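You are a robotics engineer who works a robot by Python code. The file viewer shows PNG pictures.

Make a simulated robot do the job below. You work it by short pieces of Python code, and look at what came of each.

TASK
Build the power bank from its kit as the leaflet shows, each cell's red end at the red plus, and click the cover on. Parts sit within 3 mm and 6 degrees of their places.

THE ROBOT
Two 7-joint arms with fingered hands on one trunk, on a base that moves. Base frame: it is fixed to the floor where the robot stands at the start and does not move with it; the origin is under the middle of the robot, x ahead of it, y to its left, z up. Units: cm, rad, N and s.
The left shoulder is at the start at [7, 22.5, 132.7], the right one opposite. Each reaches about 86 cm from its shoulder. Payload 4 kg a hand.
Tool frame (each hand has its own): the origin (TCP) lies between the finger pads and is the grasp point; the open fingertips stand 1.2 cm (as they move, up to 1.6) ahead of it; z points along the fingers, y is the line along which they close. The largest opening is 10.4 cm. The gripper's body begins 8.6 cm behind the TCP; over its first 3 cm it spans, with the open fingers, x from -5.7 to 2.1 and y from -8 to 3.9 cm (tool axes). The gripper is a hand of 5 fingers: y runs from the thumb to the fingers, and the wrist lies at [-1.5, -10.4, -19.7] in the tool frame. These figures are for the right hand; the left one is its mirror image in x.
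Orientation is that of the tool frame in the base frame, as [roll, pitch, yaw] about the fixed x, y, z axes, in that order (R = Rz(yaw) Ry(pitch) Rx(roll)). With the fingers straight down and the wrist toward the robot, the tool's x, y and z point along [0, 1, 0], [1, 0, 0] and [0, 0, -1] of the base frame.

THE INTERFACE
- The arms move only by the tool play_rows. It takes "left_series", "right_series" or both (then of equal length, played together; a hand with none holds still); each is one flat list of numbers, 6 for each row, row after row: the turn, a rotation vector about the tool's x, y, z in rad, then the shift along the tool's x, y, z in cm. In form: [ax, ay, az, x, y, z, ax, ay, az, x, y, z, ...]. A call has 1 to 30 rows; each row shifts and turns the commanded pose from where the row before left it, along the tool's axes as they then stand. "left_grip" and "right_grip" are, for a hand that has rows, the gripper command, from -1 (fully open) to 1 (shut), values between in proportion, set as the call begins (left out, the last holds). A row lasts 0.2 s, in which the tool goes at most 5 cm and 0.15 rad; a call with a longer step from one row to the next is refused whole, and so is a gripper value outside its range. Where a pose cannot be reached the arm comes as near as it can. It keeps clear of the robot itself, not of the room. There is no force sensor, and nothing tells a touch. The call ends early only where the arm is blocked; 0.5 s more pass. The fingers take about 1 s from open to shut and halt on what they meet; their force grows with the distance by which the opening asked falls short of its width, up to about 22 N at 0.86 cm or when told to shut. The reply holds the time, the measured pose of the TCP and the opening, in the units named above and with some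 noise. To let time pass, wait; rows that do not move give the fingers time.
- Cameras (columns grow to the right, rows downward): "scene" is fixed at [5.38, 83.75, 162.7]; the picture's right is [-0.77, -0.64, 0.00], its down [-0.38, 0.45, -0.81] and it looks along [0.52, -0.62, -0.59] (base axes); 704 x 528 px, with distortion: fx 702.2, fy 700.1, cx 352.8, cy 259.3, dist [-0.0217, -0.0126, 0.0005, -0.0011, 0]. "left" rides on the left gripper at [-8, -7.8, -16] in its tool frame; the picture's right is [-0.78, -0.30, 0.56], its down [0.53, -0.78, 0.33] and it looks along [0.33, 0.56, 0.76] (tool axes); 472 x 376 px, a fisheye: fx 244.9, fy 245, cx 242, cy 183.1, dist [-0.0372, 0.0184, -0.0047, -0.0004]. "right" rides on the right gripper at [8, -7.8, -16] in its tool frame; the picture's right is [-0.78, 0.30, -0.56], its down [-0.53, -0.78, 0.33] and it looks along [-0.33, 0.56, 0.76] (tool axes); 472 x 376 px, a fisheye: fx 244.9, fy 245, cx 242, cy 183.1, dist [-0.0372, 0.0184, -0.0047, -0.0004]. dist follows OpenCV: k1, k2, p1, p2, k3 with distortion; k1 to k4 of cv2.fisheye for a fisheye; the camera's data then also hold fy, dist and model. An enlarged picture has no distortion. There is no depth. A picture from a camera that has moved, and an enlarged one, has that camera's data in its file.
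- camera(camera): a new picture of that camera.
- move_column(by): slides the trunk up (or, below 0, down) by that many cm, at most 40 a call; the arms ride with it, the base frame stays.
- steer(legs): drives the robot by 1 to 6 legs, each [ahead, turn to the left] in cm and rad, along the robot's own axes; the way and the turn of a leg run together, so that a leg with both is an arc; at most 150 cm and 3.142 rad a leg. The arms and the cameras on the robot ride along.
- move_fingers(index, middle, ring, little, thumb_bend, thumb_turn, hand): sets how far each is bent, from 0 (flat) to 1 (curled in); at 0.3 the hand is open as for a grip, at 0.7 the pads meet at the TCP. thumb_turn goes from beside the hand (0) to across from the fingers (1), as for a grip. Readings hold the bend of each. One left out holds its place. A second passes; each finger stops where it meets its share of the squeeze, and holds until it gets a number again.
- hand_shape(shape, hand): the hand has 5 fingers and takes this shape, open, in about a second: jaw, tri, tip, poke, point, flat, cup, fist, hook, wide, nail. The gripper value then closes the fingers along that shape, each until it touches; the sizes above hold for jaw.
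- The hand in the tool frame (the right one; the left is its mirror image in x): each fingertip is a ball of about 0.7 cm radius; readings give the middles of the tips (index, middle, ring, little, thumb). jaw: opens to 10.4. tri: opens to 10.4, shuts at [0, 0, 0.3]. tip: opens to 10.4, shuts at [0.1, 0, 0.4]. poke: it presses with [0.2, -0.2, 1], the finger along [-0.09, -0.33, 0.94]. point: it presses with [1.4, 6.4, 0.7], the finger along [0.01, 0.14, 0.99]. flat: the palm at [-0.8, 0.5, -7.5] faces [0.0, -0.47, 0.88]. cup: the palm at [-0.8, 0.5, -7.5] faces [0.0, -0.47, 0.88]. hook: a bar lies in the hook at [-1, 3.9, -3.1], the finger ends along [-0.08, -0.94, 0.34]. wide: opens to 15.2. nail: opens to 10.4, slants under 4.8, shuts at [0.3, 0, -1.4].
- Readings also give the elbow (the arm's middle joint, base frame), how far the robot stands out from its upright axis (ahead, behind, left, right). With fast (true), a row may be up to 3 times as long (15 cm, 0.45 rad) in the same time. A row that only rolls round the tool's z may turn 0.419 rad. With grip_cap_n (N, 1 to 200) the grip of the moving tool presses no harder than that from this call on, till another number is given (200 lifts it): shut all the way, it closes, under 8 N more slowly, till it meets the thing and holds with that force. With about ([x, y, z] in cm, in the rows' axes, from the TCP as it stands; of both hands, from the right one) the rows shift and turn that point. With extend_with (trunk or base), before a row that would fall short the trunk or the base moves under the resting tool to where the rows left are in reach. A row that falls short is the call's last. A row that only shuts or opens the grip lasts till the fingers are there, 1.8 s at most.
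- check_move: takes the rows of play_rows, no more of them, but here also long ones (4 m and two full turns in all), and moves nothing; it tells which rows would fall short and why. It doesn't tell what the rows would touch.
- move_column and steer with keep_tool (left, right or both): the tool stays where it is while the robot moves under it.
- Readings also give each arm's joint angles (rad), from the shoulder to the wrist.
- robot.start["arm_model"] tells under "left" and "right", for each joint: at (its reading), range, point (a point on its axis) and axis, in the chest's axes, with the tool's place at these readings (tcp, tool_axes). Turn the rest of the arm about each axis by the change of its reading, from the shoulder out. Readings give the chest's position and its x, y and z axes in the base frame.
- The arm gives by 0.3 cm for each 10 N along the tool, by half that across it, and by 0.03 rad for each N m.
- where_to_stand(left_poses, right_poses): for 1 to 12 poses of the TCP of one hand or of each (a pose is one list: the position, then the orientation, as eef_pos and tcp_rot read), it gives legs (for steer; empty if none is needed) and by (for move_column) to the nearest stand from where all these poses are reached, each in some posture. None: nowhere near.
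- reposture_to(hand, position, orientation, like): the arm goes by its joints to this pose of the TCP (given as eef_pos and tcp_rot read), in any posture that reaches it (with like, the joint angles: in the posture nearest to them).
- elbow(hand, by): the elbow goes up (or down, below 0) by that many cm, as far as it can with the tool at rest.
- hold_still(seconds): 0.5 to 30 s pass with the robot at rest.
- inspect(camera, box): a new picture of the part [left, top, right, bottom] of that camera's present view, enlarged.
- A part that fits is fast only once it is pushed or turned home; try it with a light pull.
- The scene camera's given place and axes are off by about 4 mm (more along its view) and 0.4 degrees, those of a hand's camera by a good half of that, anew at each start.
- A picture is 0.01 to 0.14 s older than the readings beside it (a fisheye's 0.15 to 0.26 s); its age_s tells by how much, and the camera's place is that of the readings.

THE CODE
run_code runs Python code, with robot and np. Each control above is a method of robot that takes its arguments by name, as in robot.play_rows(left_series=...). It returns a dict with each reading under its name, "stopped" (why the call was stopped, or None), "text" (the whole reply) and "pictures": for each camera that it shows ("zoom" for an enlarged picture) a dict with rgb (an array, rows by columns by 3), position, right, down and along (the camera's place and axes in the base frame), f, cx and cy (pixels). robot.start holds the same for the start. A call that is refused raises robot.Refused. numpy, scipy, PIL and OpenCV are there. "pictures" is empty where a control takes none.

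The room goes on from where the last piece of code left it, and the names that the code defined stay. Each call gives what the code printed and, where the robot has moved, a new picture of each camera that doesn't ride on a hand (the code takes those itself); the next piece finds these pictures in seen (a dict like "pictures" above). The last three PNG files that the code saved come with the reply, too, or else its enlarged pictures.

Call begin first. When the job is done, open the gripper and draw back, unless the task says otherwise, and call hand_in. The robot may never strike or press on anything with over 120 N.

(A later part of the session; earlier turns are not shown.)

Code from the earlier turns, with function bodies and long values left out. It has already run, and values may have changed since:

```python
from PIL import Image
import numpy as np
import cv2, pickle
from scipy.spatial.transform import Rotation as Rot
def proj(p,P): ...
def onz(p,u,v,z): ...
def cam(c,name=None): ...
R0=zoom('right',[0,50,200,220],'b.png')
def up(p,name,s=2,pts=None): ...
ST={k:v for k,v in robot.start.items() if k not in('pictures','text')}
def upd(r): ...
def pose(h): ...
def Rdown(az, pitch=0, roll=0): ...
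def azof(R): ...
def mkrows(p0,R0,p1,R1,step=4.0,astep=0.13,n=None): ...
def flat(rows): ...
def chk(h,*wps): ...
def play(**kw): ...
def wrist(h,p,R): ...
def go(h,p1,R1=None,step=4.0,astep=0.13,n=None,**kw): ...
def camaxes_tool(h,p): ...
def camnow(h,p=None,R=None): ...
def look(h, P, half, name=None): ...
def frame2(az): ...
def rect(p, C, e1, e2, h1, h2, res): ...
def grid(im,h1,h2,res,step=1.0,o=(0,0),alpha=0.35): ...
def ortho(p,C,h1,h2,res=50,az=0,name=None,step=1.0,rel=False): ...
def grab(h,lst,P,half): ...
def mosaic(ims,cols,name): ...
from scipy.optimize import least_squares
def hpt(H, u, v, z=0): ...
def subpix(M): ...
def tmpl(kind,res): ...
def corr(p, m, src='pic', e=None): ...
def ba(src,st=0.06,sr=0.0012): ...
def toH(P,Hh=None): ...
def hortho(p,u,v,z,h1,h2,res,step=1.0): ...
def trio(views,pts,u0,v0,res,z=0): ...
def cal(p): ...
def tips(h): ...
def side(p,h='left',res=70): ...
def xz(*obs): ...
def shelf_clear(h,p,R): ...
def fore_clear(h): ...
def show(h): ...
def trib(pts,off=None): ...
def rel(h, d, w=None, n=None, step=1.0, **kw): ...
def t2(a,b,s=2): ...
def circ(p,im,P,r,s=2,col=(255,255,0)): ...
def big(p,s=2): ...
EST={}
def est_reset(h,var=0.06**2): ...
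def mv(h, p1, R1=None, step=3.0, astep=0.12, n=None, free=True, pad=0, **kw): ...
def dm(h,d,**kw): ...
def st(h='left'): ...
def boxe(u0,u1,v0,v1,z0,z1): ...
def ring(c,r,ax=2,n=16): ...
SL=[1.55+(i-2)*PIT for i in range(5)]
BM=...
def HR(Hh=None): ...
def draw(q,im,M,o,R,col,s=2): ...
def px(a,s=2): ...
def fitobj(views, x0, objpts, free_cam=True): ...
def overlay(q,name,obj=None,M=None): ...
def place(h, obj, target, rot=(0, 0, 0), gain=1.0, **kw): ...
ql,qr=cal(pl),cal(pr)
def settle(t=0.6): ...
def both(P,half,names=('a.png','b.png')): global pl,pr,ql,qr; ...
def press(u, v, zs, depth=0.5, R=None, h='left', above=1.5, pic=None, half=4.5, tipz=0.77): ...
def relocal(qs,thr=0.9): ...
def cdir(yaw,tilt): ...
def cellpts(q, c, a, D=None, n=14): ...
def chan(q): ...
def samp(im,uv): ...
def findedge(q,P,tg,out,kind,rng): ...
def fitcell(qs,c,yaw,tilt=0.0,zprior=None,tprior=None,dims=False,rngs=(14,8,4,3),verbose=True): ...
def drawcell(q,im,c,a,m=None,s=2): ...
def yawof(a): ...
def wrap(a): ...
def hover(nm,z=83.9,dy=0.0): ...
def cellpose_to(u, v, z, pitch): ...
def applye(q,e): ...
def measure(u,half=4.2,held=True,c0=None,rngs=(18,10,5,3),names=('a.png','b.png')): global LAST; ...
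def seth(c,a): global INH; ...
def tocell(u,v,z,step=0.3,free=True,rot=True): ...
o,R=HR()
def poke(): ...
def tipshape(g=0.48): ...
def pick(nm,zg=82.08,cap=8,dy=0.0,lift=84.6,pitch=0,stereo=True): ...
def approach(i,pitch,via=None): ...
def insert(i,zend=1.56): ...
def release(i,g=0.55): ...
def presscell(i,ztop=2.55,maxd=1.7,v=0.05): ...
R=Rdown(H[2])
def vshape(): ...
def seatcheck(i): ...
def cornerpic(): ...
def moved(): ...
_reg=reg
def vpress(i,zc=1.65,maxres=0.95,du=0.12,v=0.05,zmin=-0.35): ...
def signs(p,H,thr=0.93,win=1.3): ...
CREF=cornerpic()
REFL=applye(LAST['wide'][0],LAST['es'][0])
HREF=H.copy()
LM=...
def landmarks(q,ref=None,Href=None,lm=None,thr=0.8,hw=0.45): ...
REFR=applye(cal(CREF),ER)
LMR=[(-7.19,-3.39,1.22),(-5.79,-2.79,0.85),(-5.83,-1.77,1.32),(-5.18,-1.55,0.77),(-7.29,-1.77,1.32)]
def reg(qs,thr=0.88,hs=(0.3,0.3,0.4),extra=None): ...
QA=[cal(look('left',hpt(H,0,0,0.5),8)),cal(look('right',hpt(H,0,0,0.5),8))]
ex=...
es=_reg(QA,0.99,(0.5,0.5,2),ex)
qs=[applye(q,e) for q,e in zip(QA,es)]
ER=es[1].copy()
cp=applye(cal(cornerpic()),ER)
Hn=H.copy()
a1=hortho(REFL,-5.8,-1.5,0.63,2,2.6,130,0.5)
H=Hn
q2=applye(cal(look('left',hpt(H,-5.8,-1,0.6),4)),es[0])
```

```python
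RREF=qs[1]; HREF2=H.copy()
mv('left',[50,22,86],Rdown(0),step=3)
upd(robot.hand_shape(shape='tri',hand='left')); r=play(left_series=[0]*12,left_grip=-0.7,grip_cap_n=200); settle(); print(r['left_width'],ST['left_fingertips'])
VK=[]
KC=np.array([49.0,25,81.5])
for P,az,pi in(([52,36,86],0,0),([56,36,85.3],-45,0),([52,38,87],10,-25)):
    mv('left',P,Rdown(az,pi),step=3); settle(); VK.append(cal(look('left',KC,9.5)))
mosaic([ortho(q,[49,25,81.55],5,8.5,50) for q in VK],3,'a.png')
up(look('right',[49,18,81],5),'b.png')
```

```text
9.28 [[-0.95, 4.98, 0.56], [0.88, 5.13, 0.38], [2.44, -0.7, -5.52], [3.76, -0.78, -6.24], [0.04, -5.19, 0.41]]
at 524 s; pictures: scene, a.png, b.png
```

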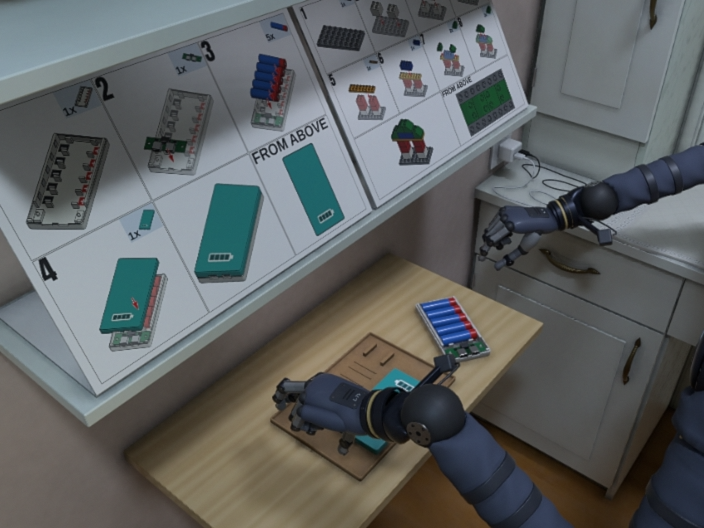

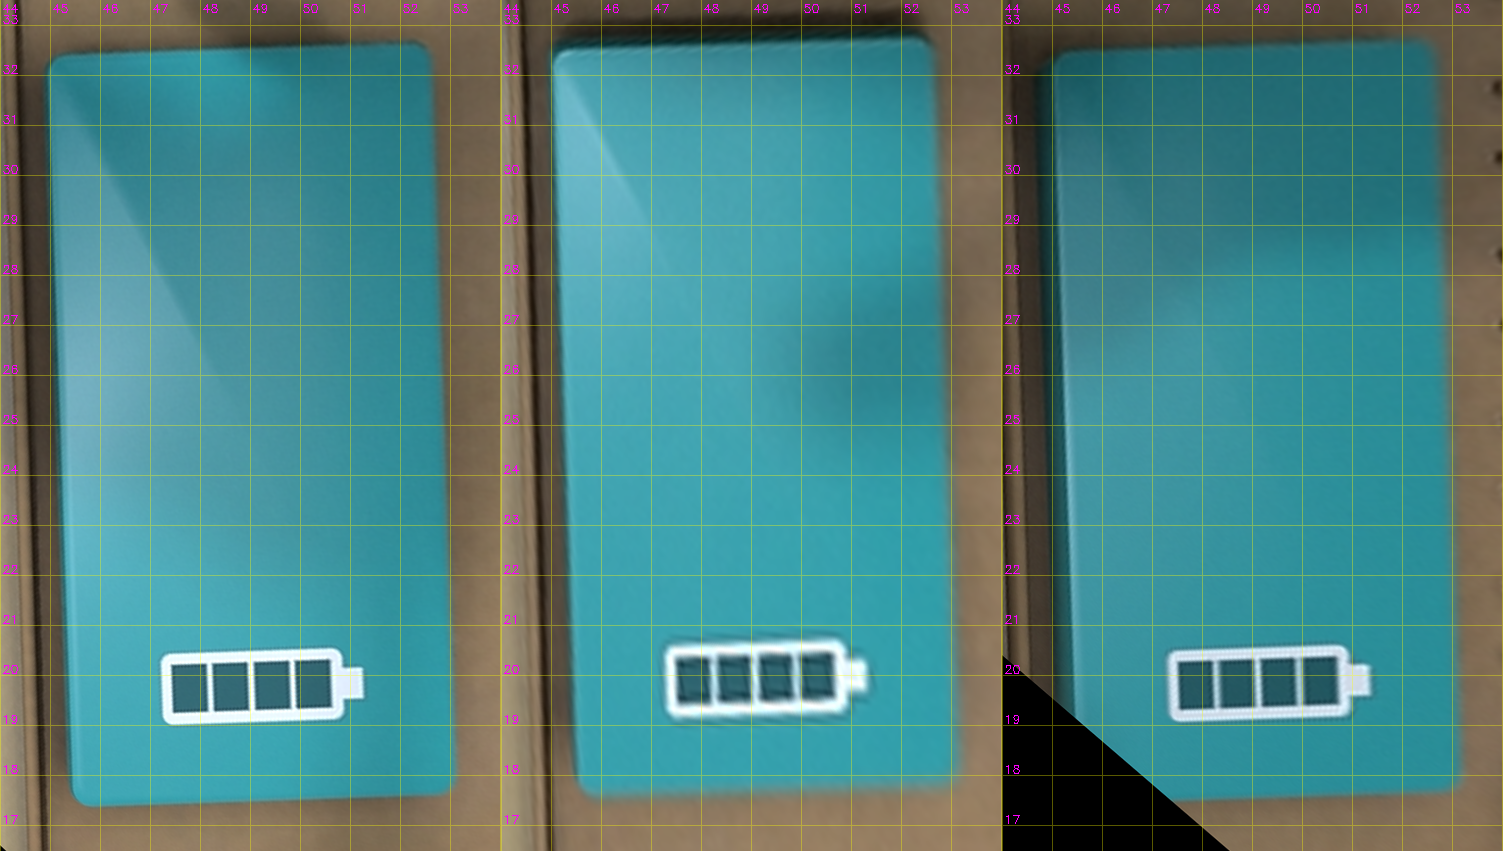

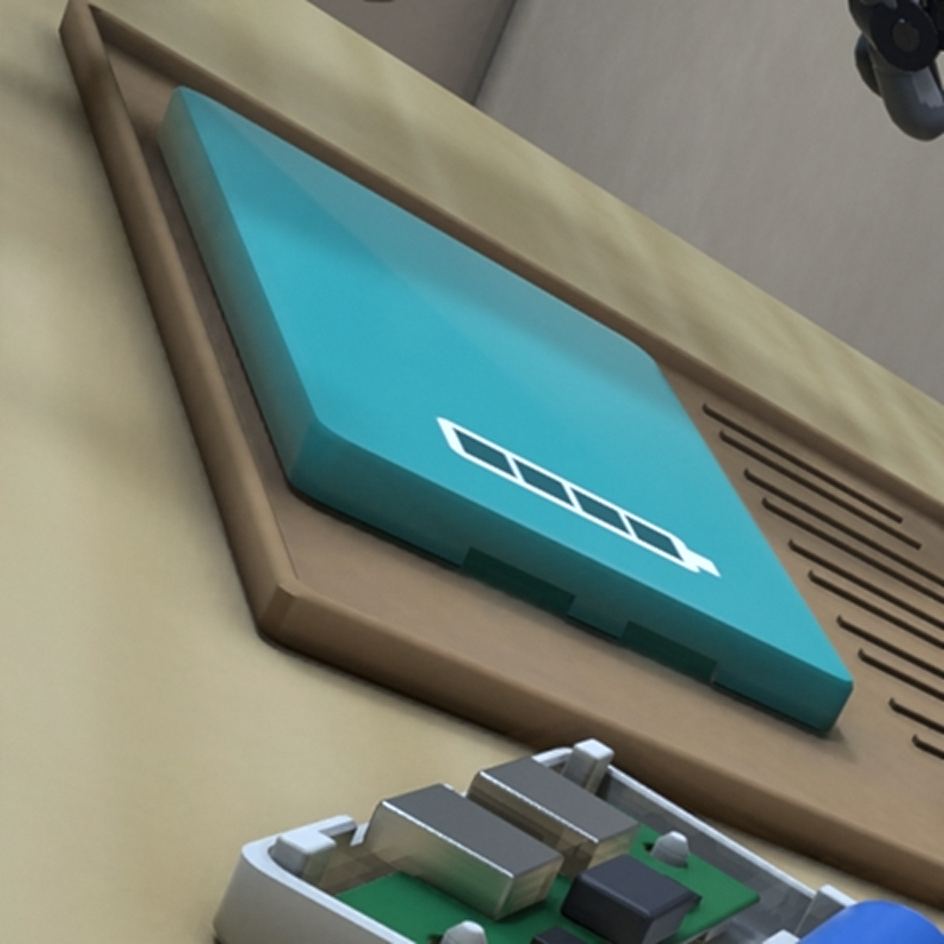

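```python
KD=np.array([7.53,3.88,1.17,-5.27,0.19])  # half length, half width, height, icon u, icon v ; origin: bottom centre, -u = port end
def teal(q):
    ch=chan(q)
    if 't' not in ch:
        im=ch['rgb']; ch['t']=(np.minimum(im[...,1],im[...,2])-im[...,0])/(im.sum(2)+20)
    return ch['t']
def coverpts(cam,D,n=16):
    a,b,h,iu,iv=D; P=[]; rf=0.17
    for nrm,tg,d,l in(((1,0,0),(0,1,0),a,b),((-1,0,0),(0,1,0),a,b),((0,1,0),(1,0,0),b,a),((0,-1,0),(1,0,0),b,a)):
        nrm=np.array(nrm,float);tg=np.array(tg,float); m=n if l>5 else n*2//3
        for t in np.linspace(-l+0.6,l-0.6,m):
            if cam@nrm>d+0.3:
                kind='bot' if not(nrm[0]<0 and 0.25<abs(t)<1.95) else 'skip'
                P.append((nrm*d+tg*t,tg,nrm-[0,0,1.],kind))
            else:
                c=nrm*(d-rf)+tg*t+[0,0,h-rf]; w=cam-c; w=w-tg*(w@tg); w/=np.linalg.norm(w); s=np.cross(tg,w)
                if s@(nrm+[0,0,1])<0: s=-s
                P.append((c+rf*s,tg,s,'top'))
    for k in range(4):
        vc=iv+(k-1.5)*0.82
        for s in(-1,1):
            P.append((np.array([iu+s*0.485,vc,h]),np.array([0,1.,0]),np.array([s,0,0.]),'icon'))
            if abs((k-1.5)+s*0.5)>1.9:
                for du in(-0.25,0.25): P.append((np.array([iu+du,vc+s*0.365,h]),np.array([1.,0,0]),np.array([0,s,0.]),'icon'))
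    return P
def findedge2(q,P,tg,out,kind,rng):
    if kind=='skip': return None
    u=proj(q,np.array([P,P+0.05*tg,P+0.05*out])); Hh,W=q['rgb'].shape[:2]
    if not(3<u[0,0]<W-4 and 3<u[0,1]<Hh-4): return None
    t=u[1]-u[0];t/=np.linalg.norm(t)+1e-9;nn=np.array([-t[1],t[0]])
    if nn@(u[2]-u[0])<0: nn=-nn
    if kind=='icon': rng=min(rng,5)
    s=np.arange(-rng-4,rng+4.01,0.5); L=u[0]+s[:,None]*nn
    T=samp(teal(q),L); rgb=samp(chan(q)['rgb'],L); lum=rgb.mean(1)
    if kind=='icon': g=np.concatenate([[0],lum[2:]-lum[:-2],[0]]); ok=lambda i: g[i]>12 and lum[i+3]>110 and T[i-5]>0.03
    else: g=np.concatenate([[0],T[:-2]-T[2:],[0]])*300; ok=lambda i: g[i]>5 and T[i-6]>0.085 and T[i+6]<0.06 and rgb[i-6,2]<1.45*rgb[i-6,1]
    best=None
    for i in range(8,len(s)-8):
        if g[i]>=g[i-1] and g[i]>g[i+1] and ok(i):
            sc=g[i]*np.exp(-0.5*(s[i]/rng)**2)
            if best is None or sc>best[0]: best=(sc,i)
    if best is None: return None
    i=best[1]; dd=0.5*(g[i-1]-g[i+1])/(g[i-1]-2*g[i]+g[i+1]); return u[0]+(s[i]+0.5*dd)*nn,nn
def fitcover(qs,o,R,rngs=(14,8,4,3),flat_z=None,dims=False,came=False):
    x=np.concatenate([o,np.zeros(3),KD if dims else [],np.zeros(6*len(qs)) if came else []]); nd=11 if dims else 6
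    def unpack(x):
        Rr=R@Rot.from_rotvec(x[3:6]).as_matrix(); D=x[6:11] if dims else KD
        return x[:3],Rr,D,[applye(q,x[nd+6*k:nd+6*k+6]) if came else q for k,q in enumerate(qs)]
    for q in qs: teal(q)
    for rng in rngs:
        oo,Rr,D,qq=unpack(x); M=[]; cams=[Rr.T@(q['position']-oo) for q in qq]
        for q,cm in zip(qq,cams):
            M.append([(j,)+m for j,m in((j,findedge2(q,oo+Rr@p[0],Rr@p[1],Rr@p[2],p[3],rng)) for j,p in enumerate(coverpts(cm,D))) if m is not None])
        def f(x):
            oo,Rr,D,qq=unpack(x); r=[]
            for q,m,cm in zip(qq,M,cams):
                if not m: continue
                pts=coverpts(cm,D); uv=proj(q,np.array([oo+Rr@pts[j][0] for j,_,_ in m]))
                r+=[(uv[k]-m[k][1])@m[k][2]/0.5 for k in range(len(m))]
            if flat_z is not None: r+=[(x[2]-flat_z)/0.03,Rr[2,0]/0.003,Rr[2,1]/0.003]*9
            if came: r+=list((x[nd:].reshape(-1,6)/([0.06]*3+[0.0012]*3)).ravel())
            return np.array(r)
        s=least_squares(f,x,loss='cauchy',f_scale=1.5,x_scale='jac',max_nfev=15); x=s.x
    oo,Rr,D,qq=unpack(x)
    print('cover',oo,'az %.2f'%np.degrees(np.arctan2(Rr[1,0],Rr[0,0])),'tilt',np.degrees(Rr[2,:2]),D if dims else '','n',[len(m) for m in M],'med px %.2f'%(np.median(abs(s.fun))*0.5))
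    return oo,Rr,D,qq,M
def drawcover(q,im,o,R,m=None,s=2):
    pts=coverpts(R.T@(q['position']-o),KD); uv=proj(q,np.array([o+R@p[0] for p in pts]))
    for u in uv:
        if abs(u).max()<2000: cv2.circle(im,tuple(int(t) for t in((u+.5)*s-.5)*16),32,(255,0,255),-1,cv2.LINE_AA,4)
    for j,u,_ in (m or []): cv2.circle(im,tuple(int(t) for t in((u+.5)*s-.5)*16),48,(0,255,0),1,cv2.LINE_AA,4)
def Rz(d): return Rot.from_euler('z',d,degrees=True).as_matrix()
qr=applye(cal(look('right',[49,21,81],5.5)),ER)
KO,KR,D,qq,M=fitcover(VK+[qr],np.array([49.05,25.07,80.39]),Rz(92),rngs=(10,6,4,3),flat_z=80.39,dims=True,came=True)
KD=D.copy()
for k,n in((2,'a.png'),(3,'b.png')):
    im=big(qq[k]); drawcover(qq[k],im,KO,KR,M[k]); Image.fromarray(im).save(n)
```

```text
cover [49.081 25.064 80.391] az 91.96 tilt [0.067 0.015] [ 7.591  3.886  1.154 -5.21   0.195] n [64, 64, 60, 43] med px 0.13
at 524 s; pictures: a.png, b.png
```

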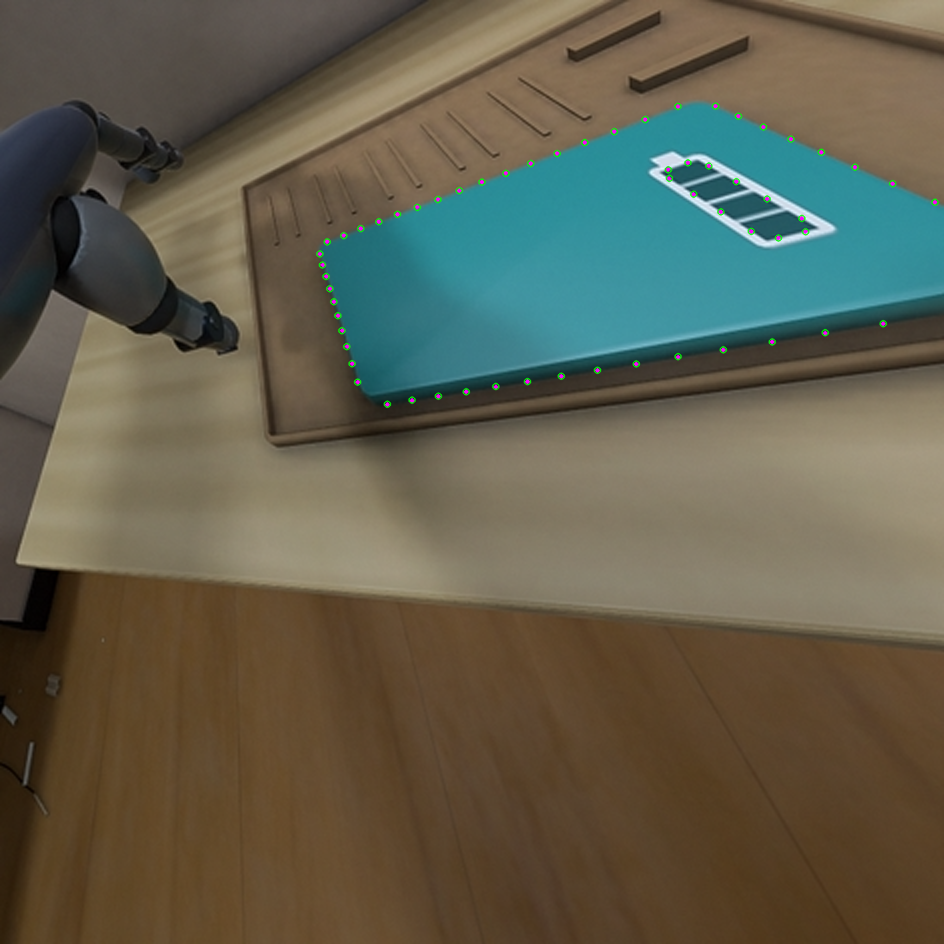

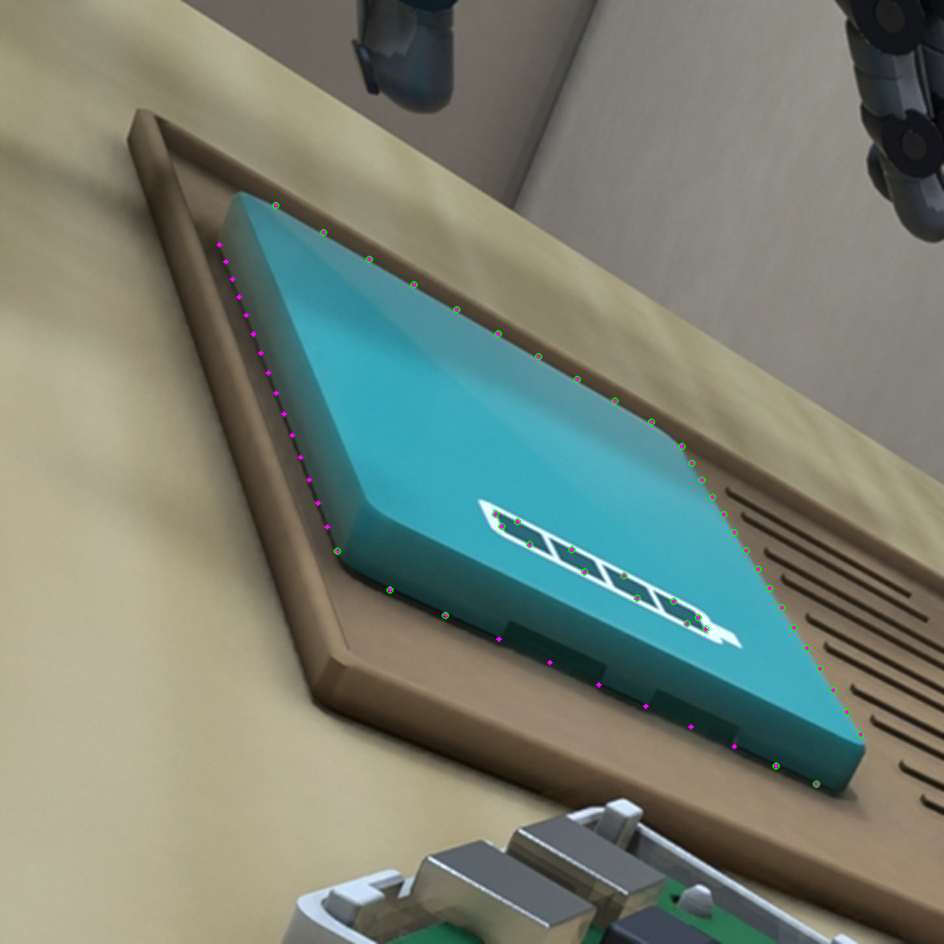

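```python
mv('left',[52,32,86],Rdown(2),step=3); settle()
q=cal(look('left',[52,24,80.5],8)); ortho(q,[51,25,80.52],8,4.5,80,name='a.png',step=0.5)
print(ST['left_fingertips'])
```

```text
[[-0.78, 4.97, 0.49], [0.88, 5.13, 0.38], [2.44, -0.7, -5.52], [3.76, -0.78, -6.24], [0.04, -5.19, 0.41]]
at 526 s; pictures: scene, a.png
```

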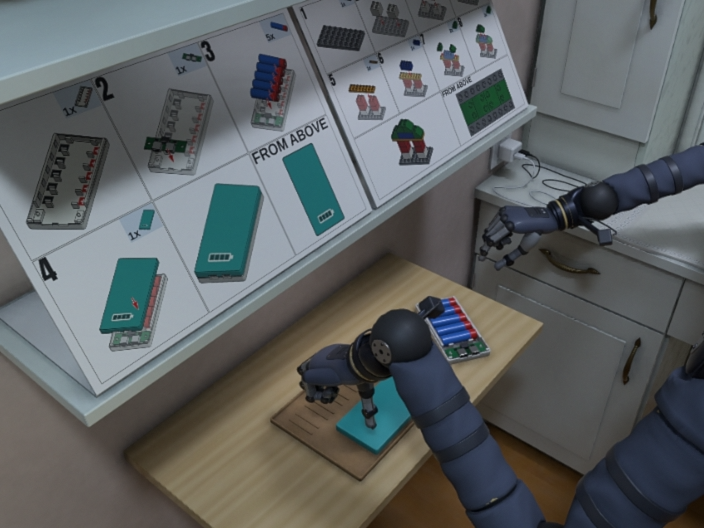

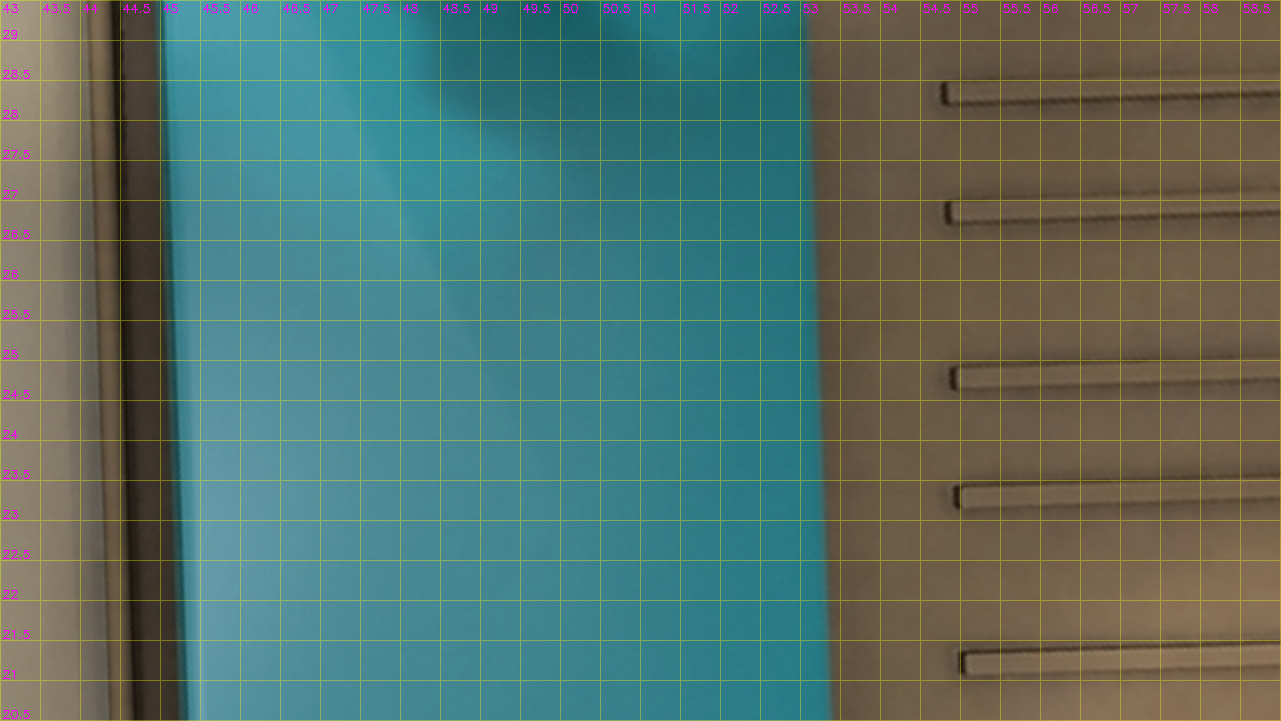

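```python
Rk=Rdown(1.96); yv=Rk[:,1]
f=np.array(ST['left_fingertips']); th=Rk@f[4]
P0=np.array([44.05,24.72,81.72])-th; print(P0)
mv('left',P0+[0,0,1.8],Rk,step=2.5,pad=2); mv('left',P0,Rk,step=0.5,pad=2); st()
mv('left',P0+1.65*yv,Rk,step=0.2,pad=2); st()
mv('left',P0+1.35*yv,Rk,step=0.3,pad=1); settle()
q=cal(look('left',[50,22,81],8)); qr=applye(cal(look('right',[50,22,81],5.5)),ER)
KO,KR,_,qq,M=fitcover([q,qr],KO+1.2*yv,KR,rngs=(25,14,8,4,3),flat_z=80.39,came=True)
for k,n in((0,'a.png'),(1,'b.png')):
    im=big(qq[k]); drawcover(qq[k],im,KO,KR,M[k]); Image.fromarray(im).save(n)
print(tips('left'))
```

```text
[49.238 24.858 82.13 ]
est [49.243 24.804 82.164] az 2.05 res [ 0.012 -0.128  0.08 ] rot [3.141, -0.002, 1.608] w 9.29 idx [-0.81  4.94  0.64] th [ 0.04 -5.19  0.41]
est [50.924 24.949 82.104] az 2.03 res [ 0.113  0.106 -0.08 ] rot [3.141, -0.002, 1.608] w 9.3 idx [-0.8   5.    0.51] th [-0.05 -5.17  0.26]
cover [50.179 25.108 80.39 ] az 92.04 tilt [ 0.015 -0.022]  n [44, 46] med px 0.11
[[55.486 24.128 81.616]
 [55.573 25.873 81.717]
 [49.711 27.251 87.63 ]
 [49.586 28.571 88.344]
 [45.314 24.572 81.879]]
at 532 s; pictures: scene, a.png, b.png
```

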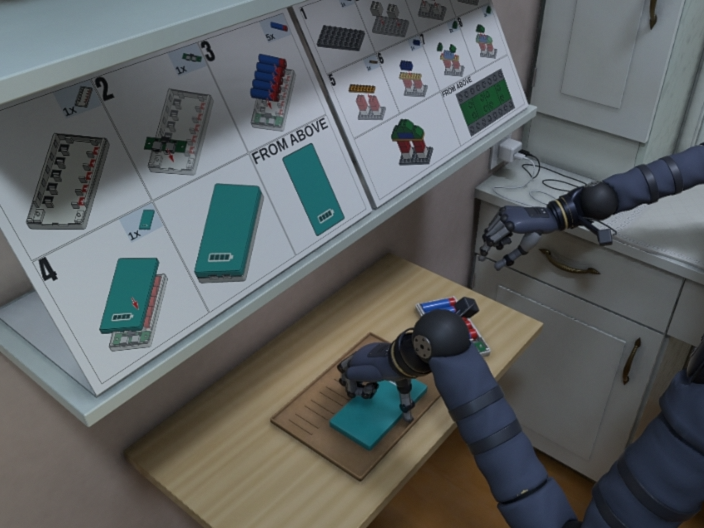

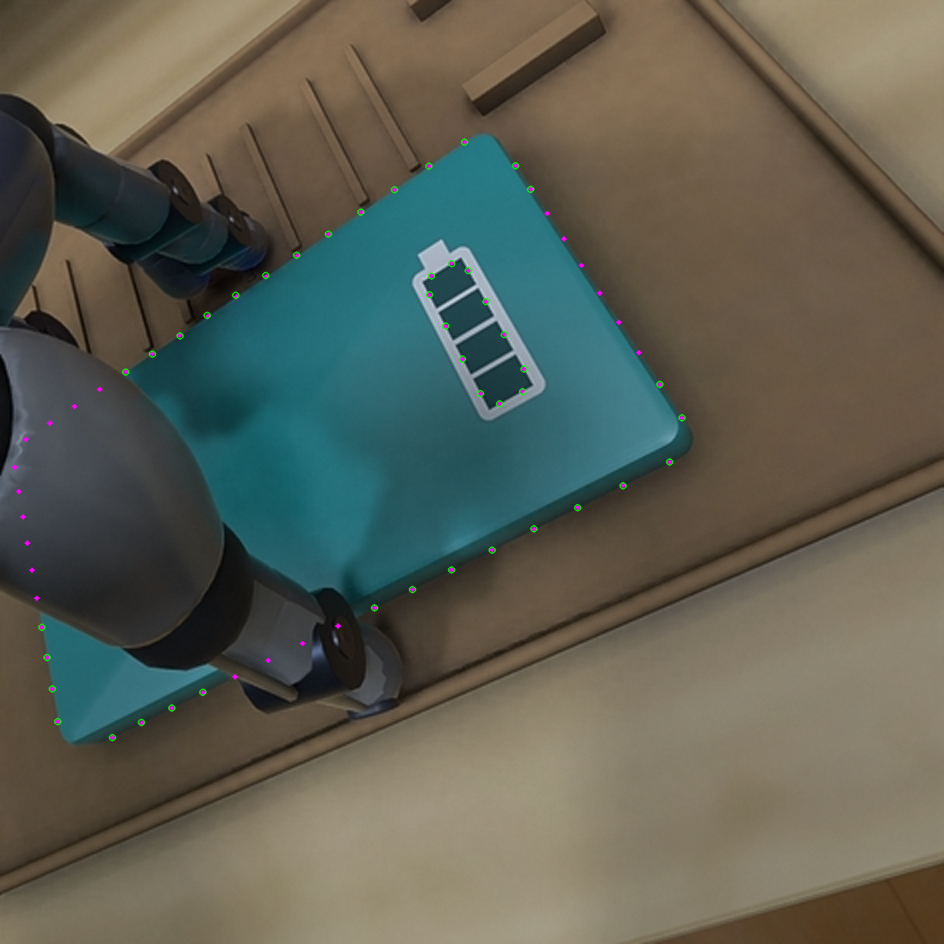

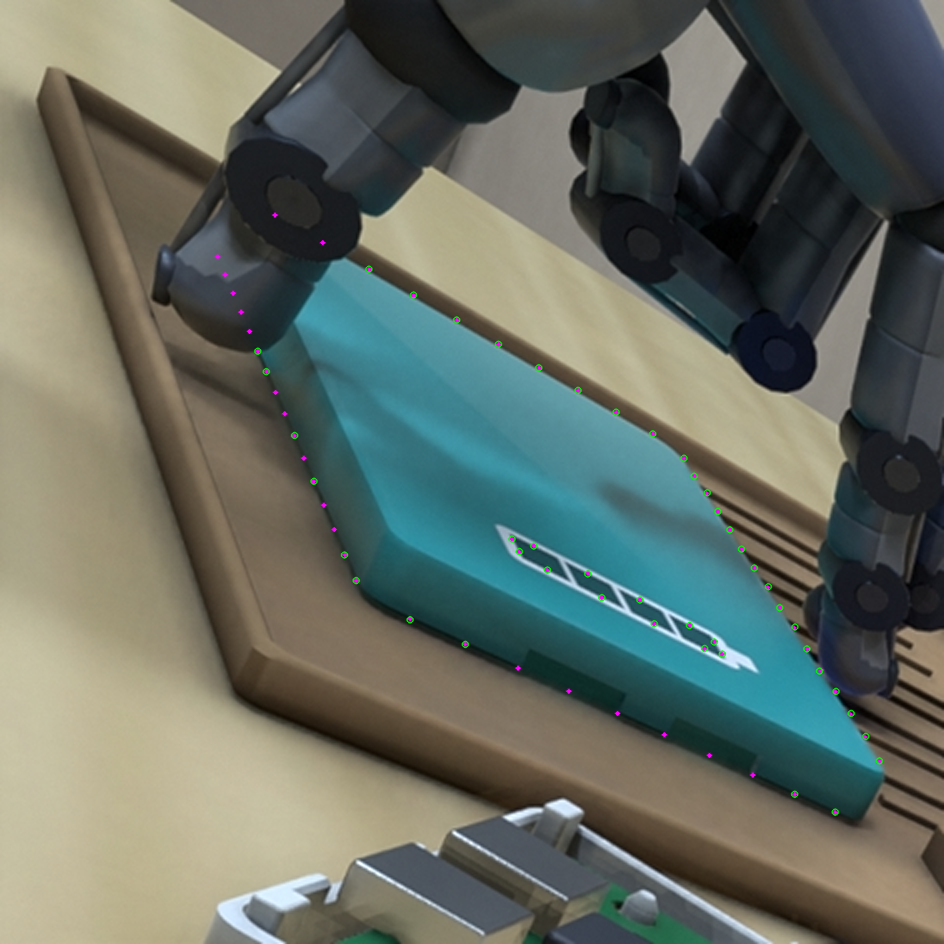

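```python
Rk=Rdown(2.0,-1)
Pk=np.array([50.62,24.87,82.1]); mv('left',Pk,Rk,step=0.3,pad=1)
for z in (81.85,81.7,81.6):
    mv('left',[Pk[0],Pk[1],z],Rk,step=0.15,free=False,pad=1); st()
r=play(left_series=[0]*12,left_grip=-0.6); st()
mv('left',[50.3,24.86,81.62],Rk,step=0.15,free=False,pad=1); st()
r=play(left_series=[0]*6,left_grip=1.0,grip_cap_n=8); settle(0.8); st(); print(tips('left'))
both([50,23,81],6)
```

```text
est [50.62 24.87 81.85] az 2.00 res [-0.06  0.01 -0.02] rot [3.125, 0.007, 1.603] w 9.3 idx [-0.86  4.98  0.49] th [-0.05 -5.17  0.26]
est [50.62 24.87 81.7 ] az 2.00 res [ 0.04 -0.09  0.16] rot [3.125, 0.007, 1.603] w 9.3 idx [-0.86  4.98  0.49] th [-0.05 -5.17  0.26]
est [50.62 24.87 81.6 ] az 2.00 res [-0.02 -0.04  0.06] rot [3.125, 0.007, 1.603] w 9.3 idx [-0.86  4.98  0.49] th [-0.05 -5.17  0.26]
est [50.62 24.87 81.6 ] az 2.00 res [-0.02 -0.04  0.06] rot [3.125, 0.007, 1.603] w 8.18 idx [-0.8   4.81  0.42] th [ 0.02 -5.03  0.37]
est [50.3  24.86 81.62] az 2.00 res [ 0.16 -0.14  0.13] rot [3.126, 0.006, 1.602] w 8.18 idx [-0.8   4.81  0.42] th [ 0.02 -5.03  0.37]
est [50.3  24.86 81.62] az 2.00 res [ 0.16 -0.14  0.13] rot [3.126, 0.006, 1.603] w 7.51 idx [-0.91  4.38  0.38] th [-0.08 -4.46  0.32]
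[[54.872 23.94  81.444]
 [54.859 25.591 81.485]
 [49.745 27.287 88.265]
 [49.66  28.478 88.658]
 [46.01  24.484 81.361]]
at 540 s; pictures: scene, a.png, b.png
```

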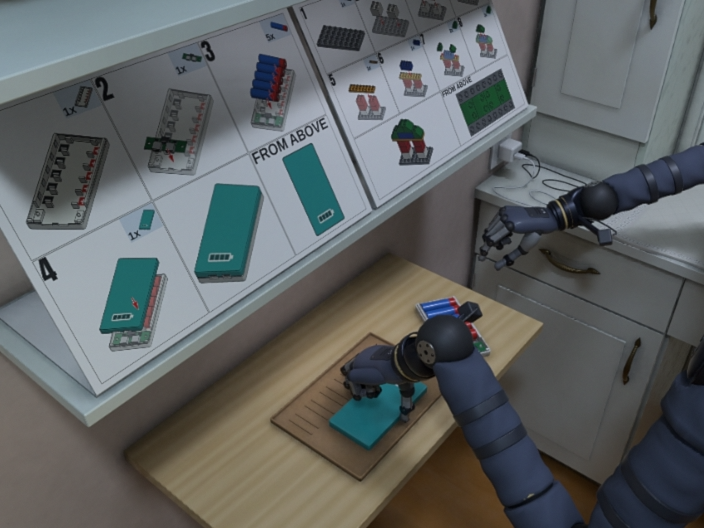

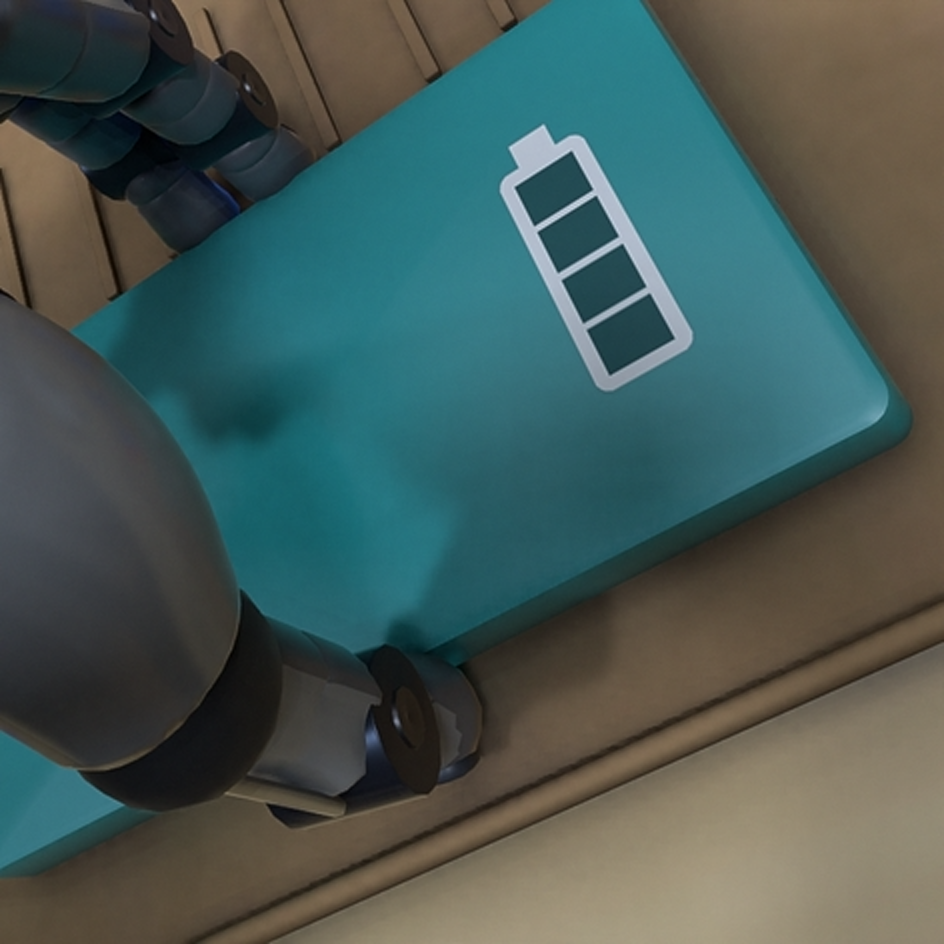

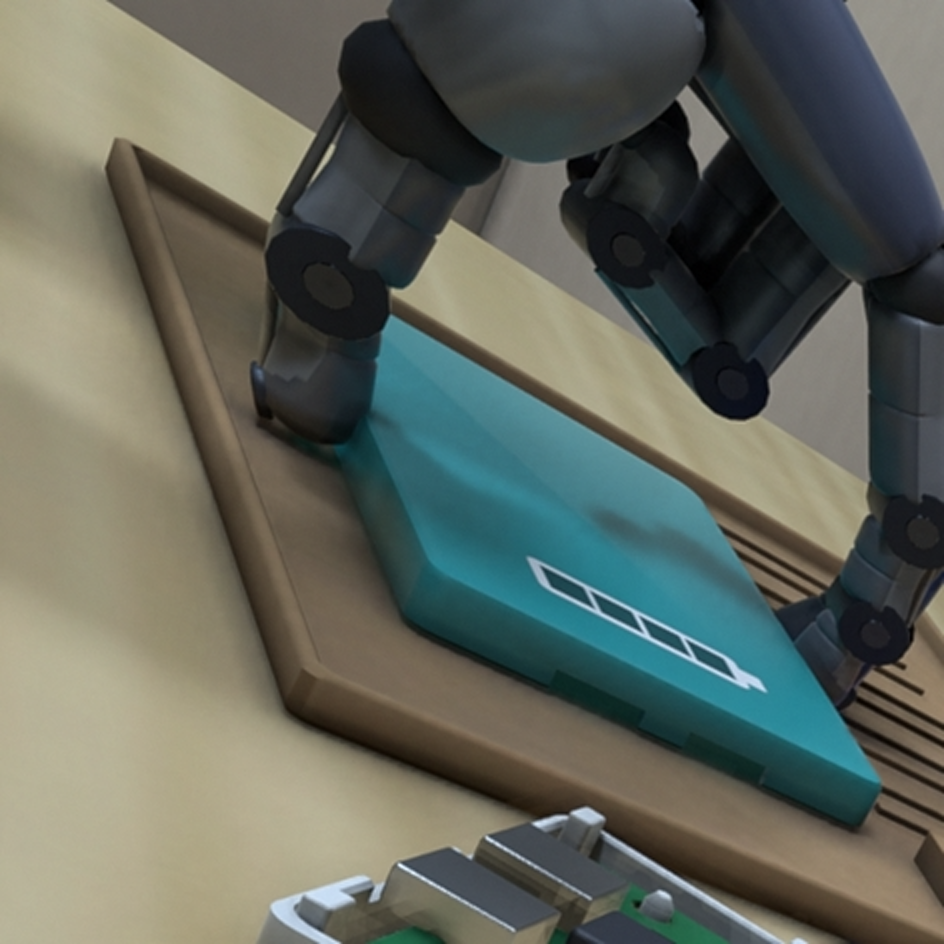

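```python
import inspect as _i
print(KO,KR,KD,H)
show('left')
```

```text
[50.179 25.108 80.39 ] [[-0.036 -0.999 -0.   ]
 [ 0.999 -0.036 -0.   ]
 [ 0.    -0.     1.   ]] [ 7.591  3.886  1.154 -5.21   0.195] [ 51.854   3.036 -32.409  80.243]
left [50.46 24.7  81.75] az 1.85 z [ 0.016 -0.005 -1.   ] w 7.43 elbow [13.82, 31.89, 84.89] q [0.154, 0.291, -0.072, 2.084, 0.204, -1.548, 0.23] clr 11.1 14.0 t 539.7
at 540 s; pictures: none, as the robot has not moved
```

```python
print(EST['left']['p'], tips('left'))
dm('left',[0,0,0.5],step=0.25); print(ST['left_width'] if 'left_width' in ST else [k for k in ST.keys() if 'left' in k])
show('left')
dm('left',[0,0,2.5],step=0.8); show('left')
settle()
C=np.array([50.45,25.1,83.9])
pl=look('left',C,11); ps=look('scene',C,13)
up(pl,'a.png'); up(ps,'b.png')
```

```text
[50.3  24.86 81.62] [[54.92  24.041 81.344]
 [54.966 25.733 81.345]
 [49.706 27.286 88.155]
 [49.698 28.509 88.728]
 [46.01  24.474 81.361]]
7.43
left [50.33 24.83 82.13] az 1.85 z [ 0.016 -0.005 -1.   ] w 7.43 elbow [14.35, 31.67, 84.92] q [0.164, 0.291, -0.072, 2.089, 0.206, -1.562, 0.23] clr 11.0 13.9 t 540.4
left [50.33 24.9  84.64] az 1.85 z [ 0.016 -0.005 -1.   ] w 7.43 elbow [15.51, 32.02, 85.16] q [0.213, 0.298, -0.065, 2.124, 0.225, -1.644, 0.236] clr 9.8 12.6 t 541.6
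at 542 s; pictures: scene, a.png, b.png
```

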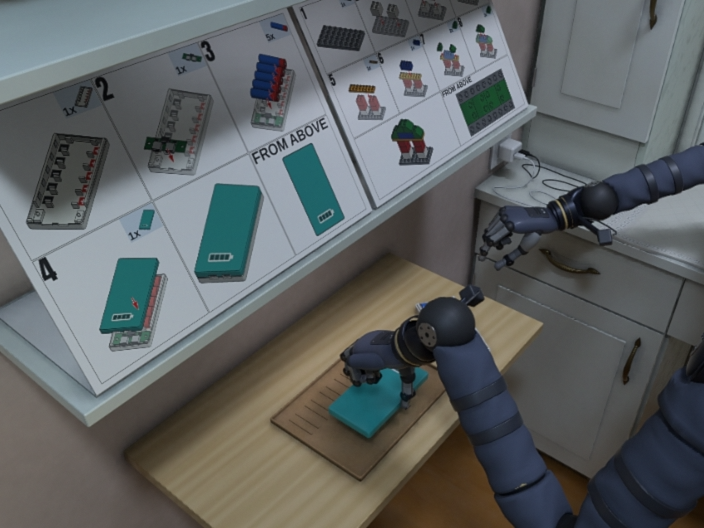

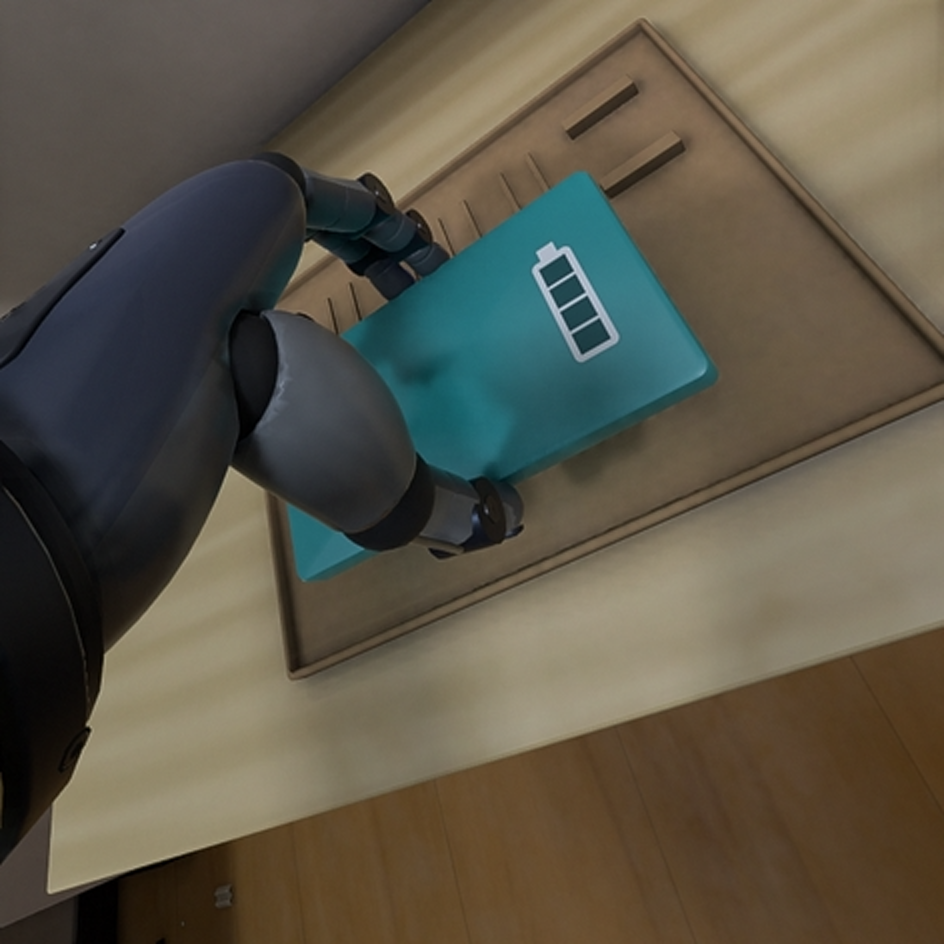

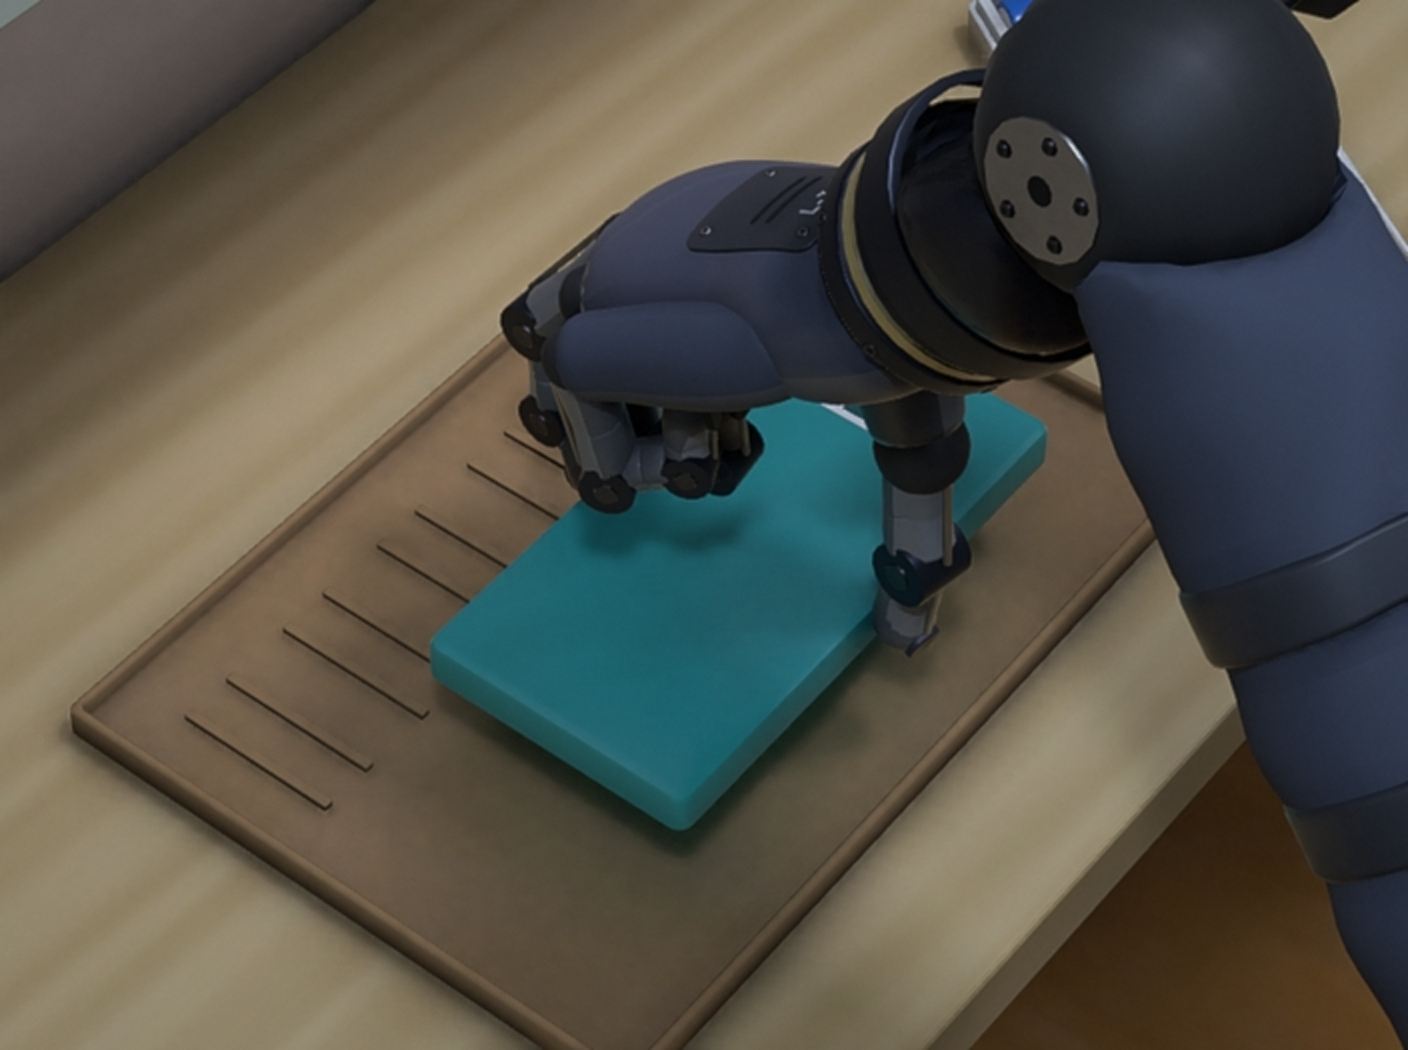

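```python
ql,qs_=cal(pl),cal(ps)
o,R,D,qq,M=fitcover([ql,qs_],np.array([50.45,25.1,83.39]),KR)
for q,p,m,n in zip(qq,(pl,ps),M,('a.png','b.png')):
    im=big(q); drawcover(q,im,o,R,m); Image.fromarray(im).save(n)
E=EST['left']; GO=E['R'].T@(o-E['p']); GR=E['R'].T@R
print('in hand',GO,GR)
print(tips('left'))
o0,R0=HR()
Rt=R0@GR.T; Pt=hpt(H,-0.015,0,3.0)-Rt@GO
print(Pt,Rt)
chk('left',([50.5,20,85],Rdown(0)),([51,12,85],Rdown(-60)),(Pt,Rt))
show('right')
```

```text
Traceback (most recent call last):
  File "code98", line 1, in <module>
    ql,qs_=cal(pl),cal(ps)
                   ~~~^^^^
  File "code20", line 2, in cal
    def cal(p): return corr(p,MNT[p['hand']],'avg')
                              ~~~^^^^^^^^^^^
KeyError: 'scene'
at 542 s; pictures: none, as the robot has not moved
```

```python
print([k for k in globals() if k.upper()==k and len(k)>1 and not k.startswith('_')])
ql=cal(pl)
o,R,D,qq,M=fitcover([ql],np.array([50.45,25.1,83.39]),KR)
im=big(ql); drawcover(ql,im,o,R,M[0]); Image.fromarray(im).save('a.png')
o2,R2,D,qq2,M2=fitcover([ps],np.array([50.45,25.1,83.39]),KR)
im=big(ps); drawcover(ps,im,o2,R2,M2[0]); Image.fromarray(im).save('b.png')
E=EST['left']; GO=E['R'].T@(o-E['p']); GR=E['R'].T@R
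print('in hand',GO,GR)
print(tips('left'))
o0,R0=HR()
Rt=R0@GR.T; Pt=hpt(H,-0.015,0,3.0)-Rt@GO
print(Pt,Rt)
chk('left',([50.5,20,85],Rdown(0)),([51,12,85],Rdown(-60)),(Pt,Rt))
show('right')
```

```text
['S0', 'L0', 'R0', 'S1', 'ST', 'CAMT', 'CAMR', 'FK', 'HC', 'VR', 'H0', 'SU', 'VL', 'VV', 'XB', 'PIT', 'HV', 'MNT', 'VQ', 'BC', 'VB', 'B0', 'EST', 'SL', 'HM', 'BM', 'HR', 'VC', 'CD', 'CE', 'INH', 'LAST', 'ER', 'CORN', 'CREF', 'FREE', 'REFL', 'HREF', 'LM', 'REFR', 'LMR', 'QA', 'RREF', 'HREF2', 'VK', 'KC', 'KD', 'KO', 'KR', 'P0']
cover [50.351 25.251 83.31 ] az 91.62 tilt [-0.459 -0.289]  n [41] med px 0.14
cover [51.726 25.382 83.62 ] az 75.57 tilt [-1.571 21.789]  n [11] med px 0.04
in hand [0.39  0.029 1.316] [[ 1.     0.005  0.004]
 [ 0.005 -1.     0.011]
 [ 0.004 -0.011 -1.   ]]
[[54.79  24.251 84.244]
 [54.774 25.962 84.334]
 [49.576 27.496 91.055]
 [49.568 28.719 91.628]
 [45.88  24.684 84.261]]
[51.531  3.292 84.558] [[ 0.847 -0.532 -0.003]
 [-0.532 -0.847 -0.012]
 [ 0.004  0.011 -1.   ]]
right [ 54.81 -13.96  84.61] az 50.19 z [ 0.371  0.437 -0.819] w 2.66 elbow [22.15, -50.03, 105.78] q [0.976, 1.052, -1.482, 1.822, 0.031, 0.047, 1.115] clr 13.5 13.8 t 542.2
at 542 s; pictures: scene, a.png, b.png
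```

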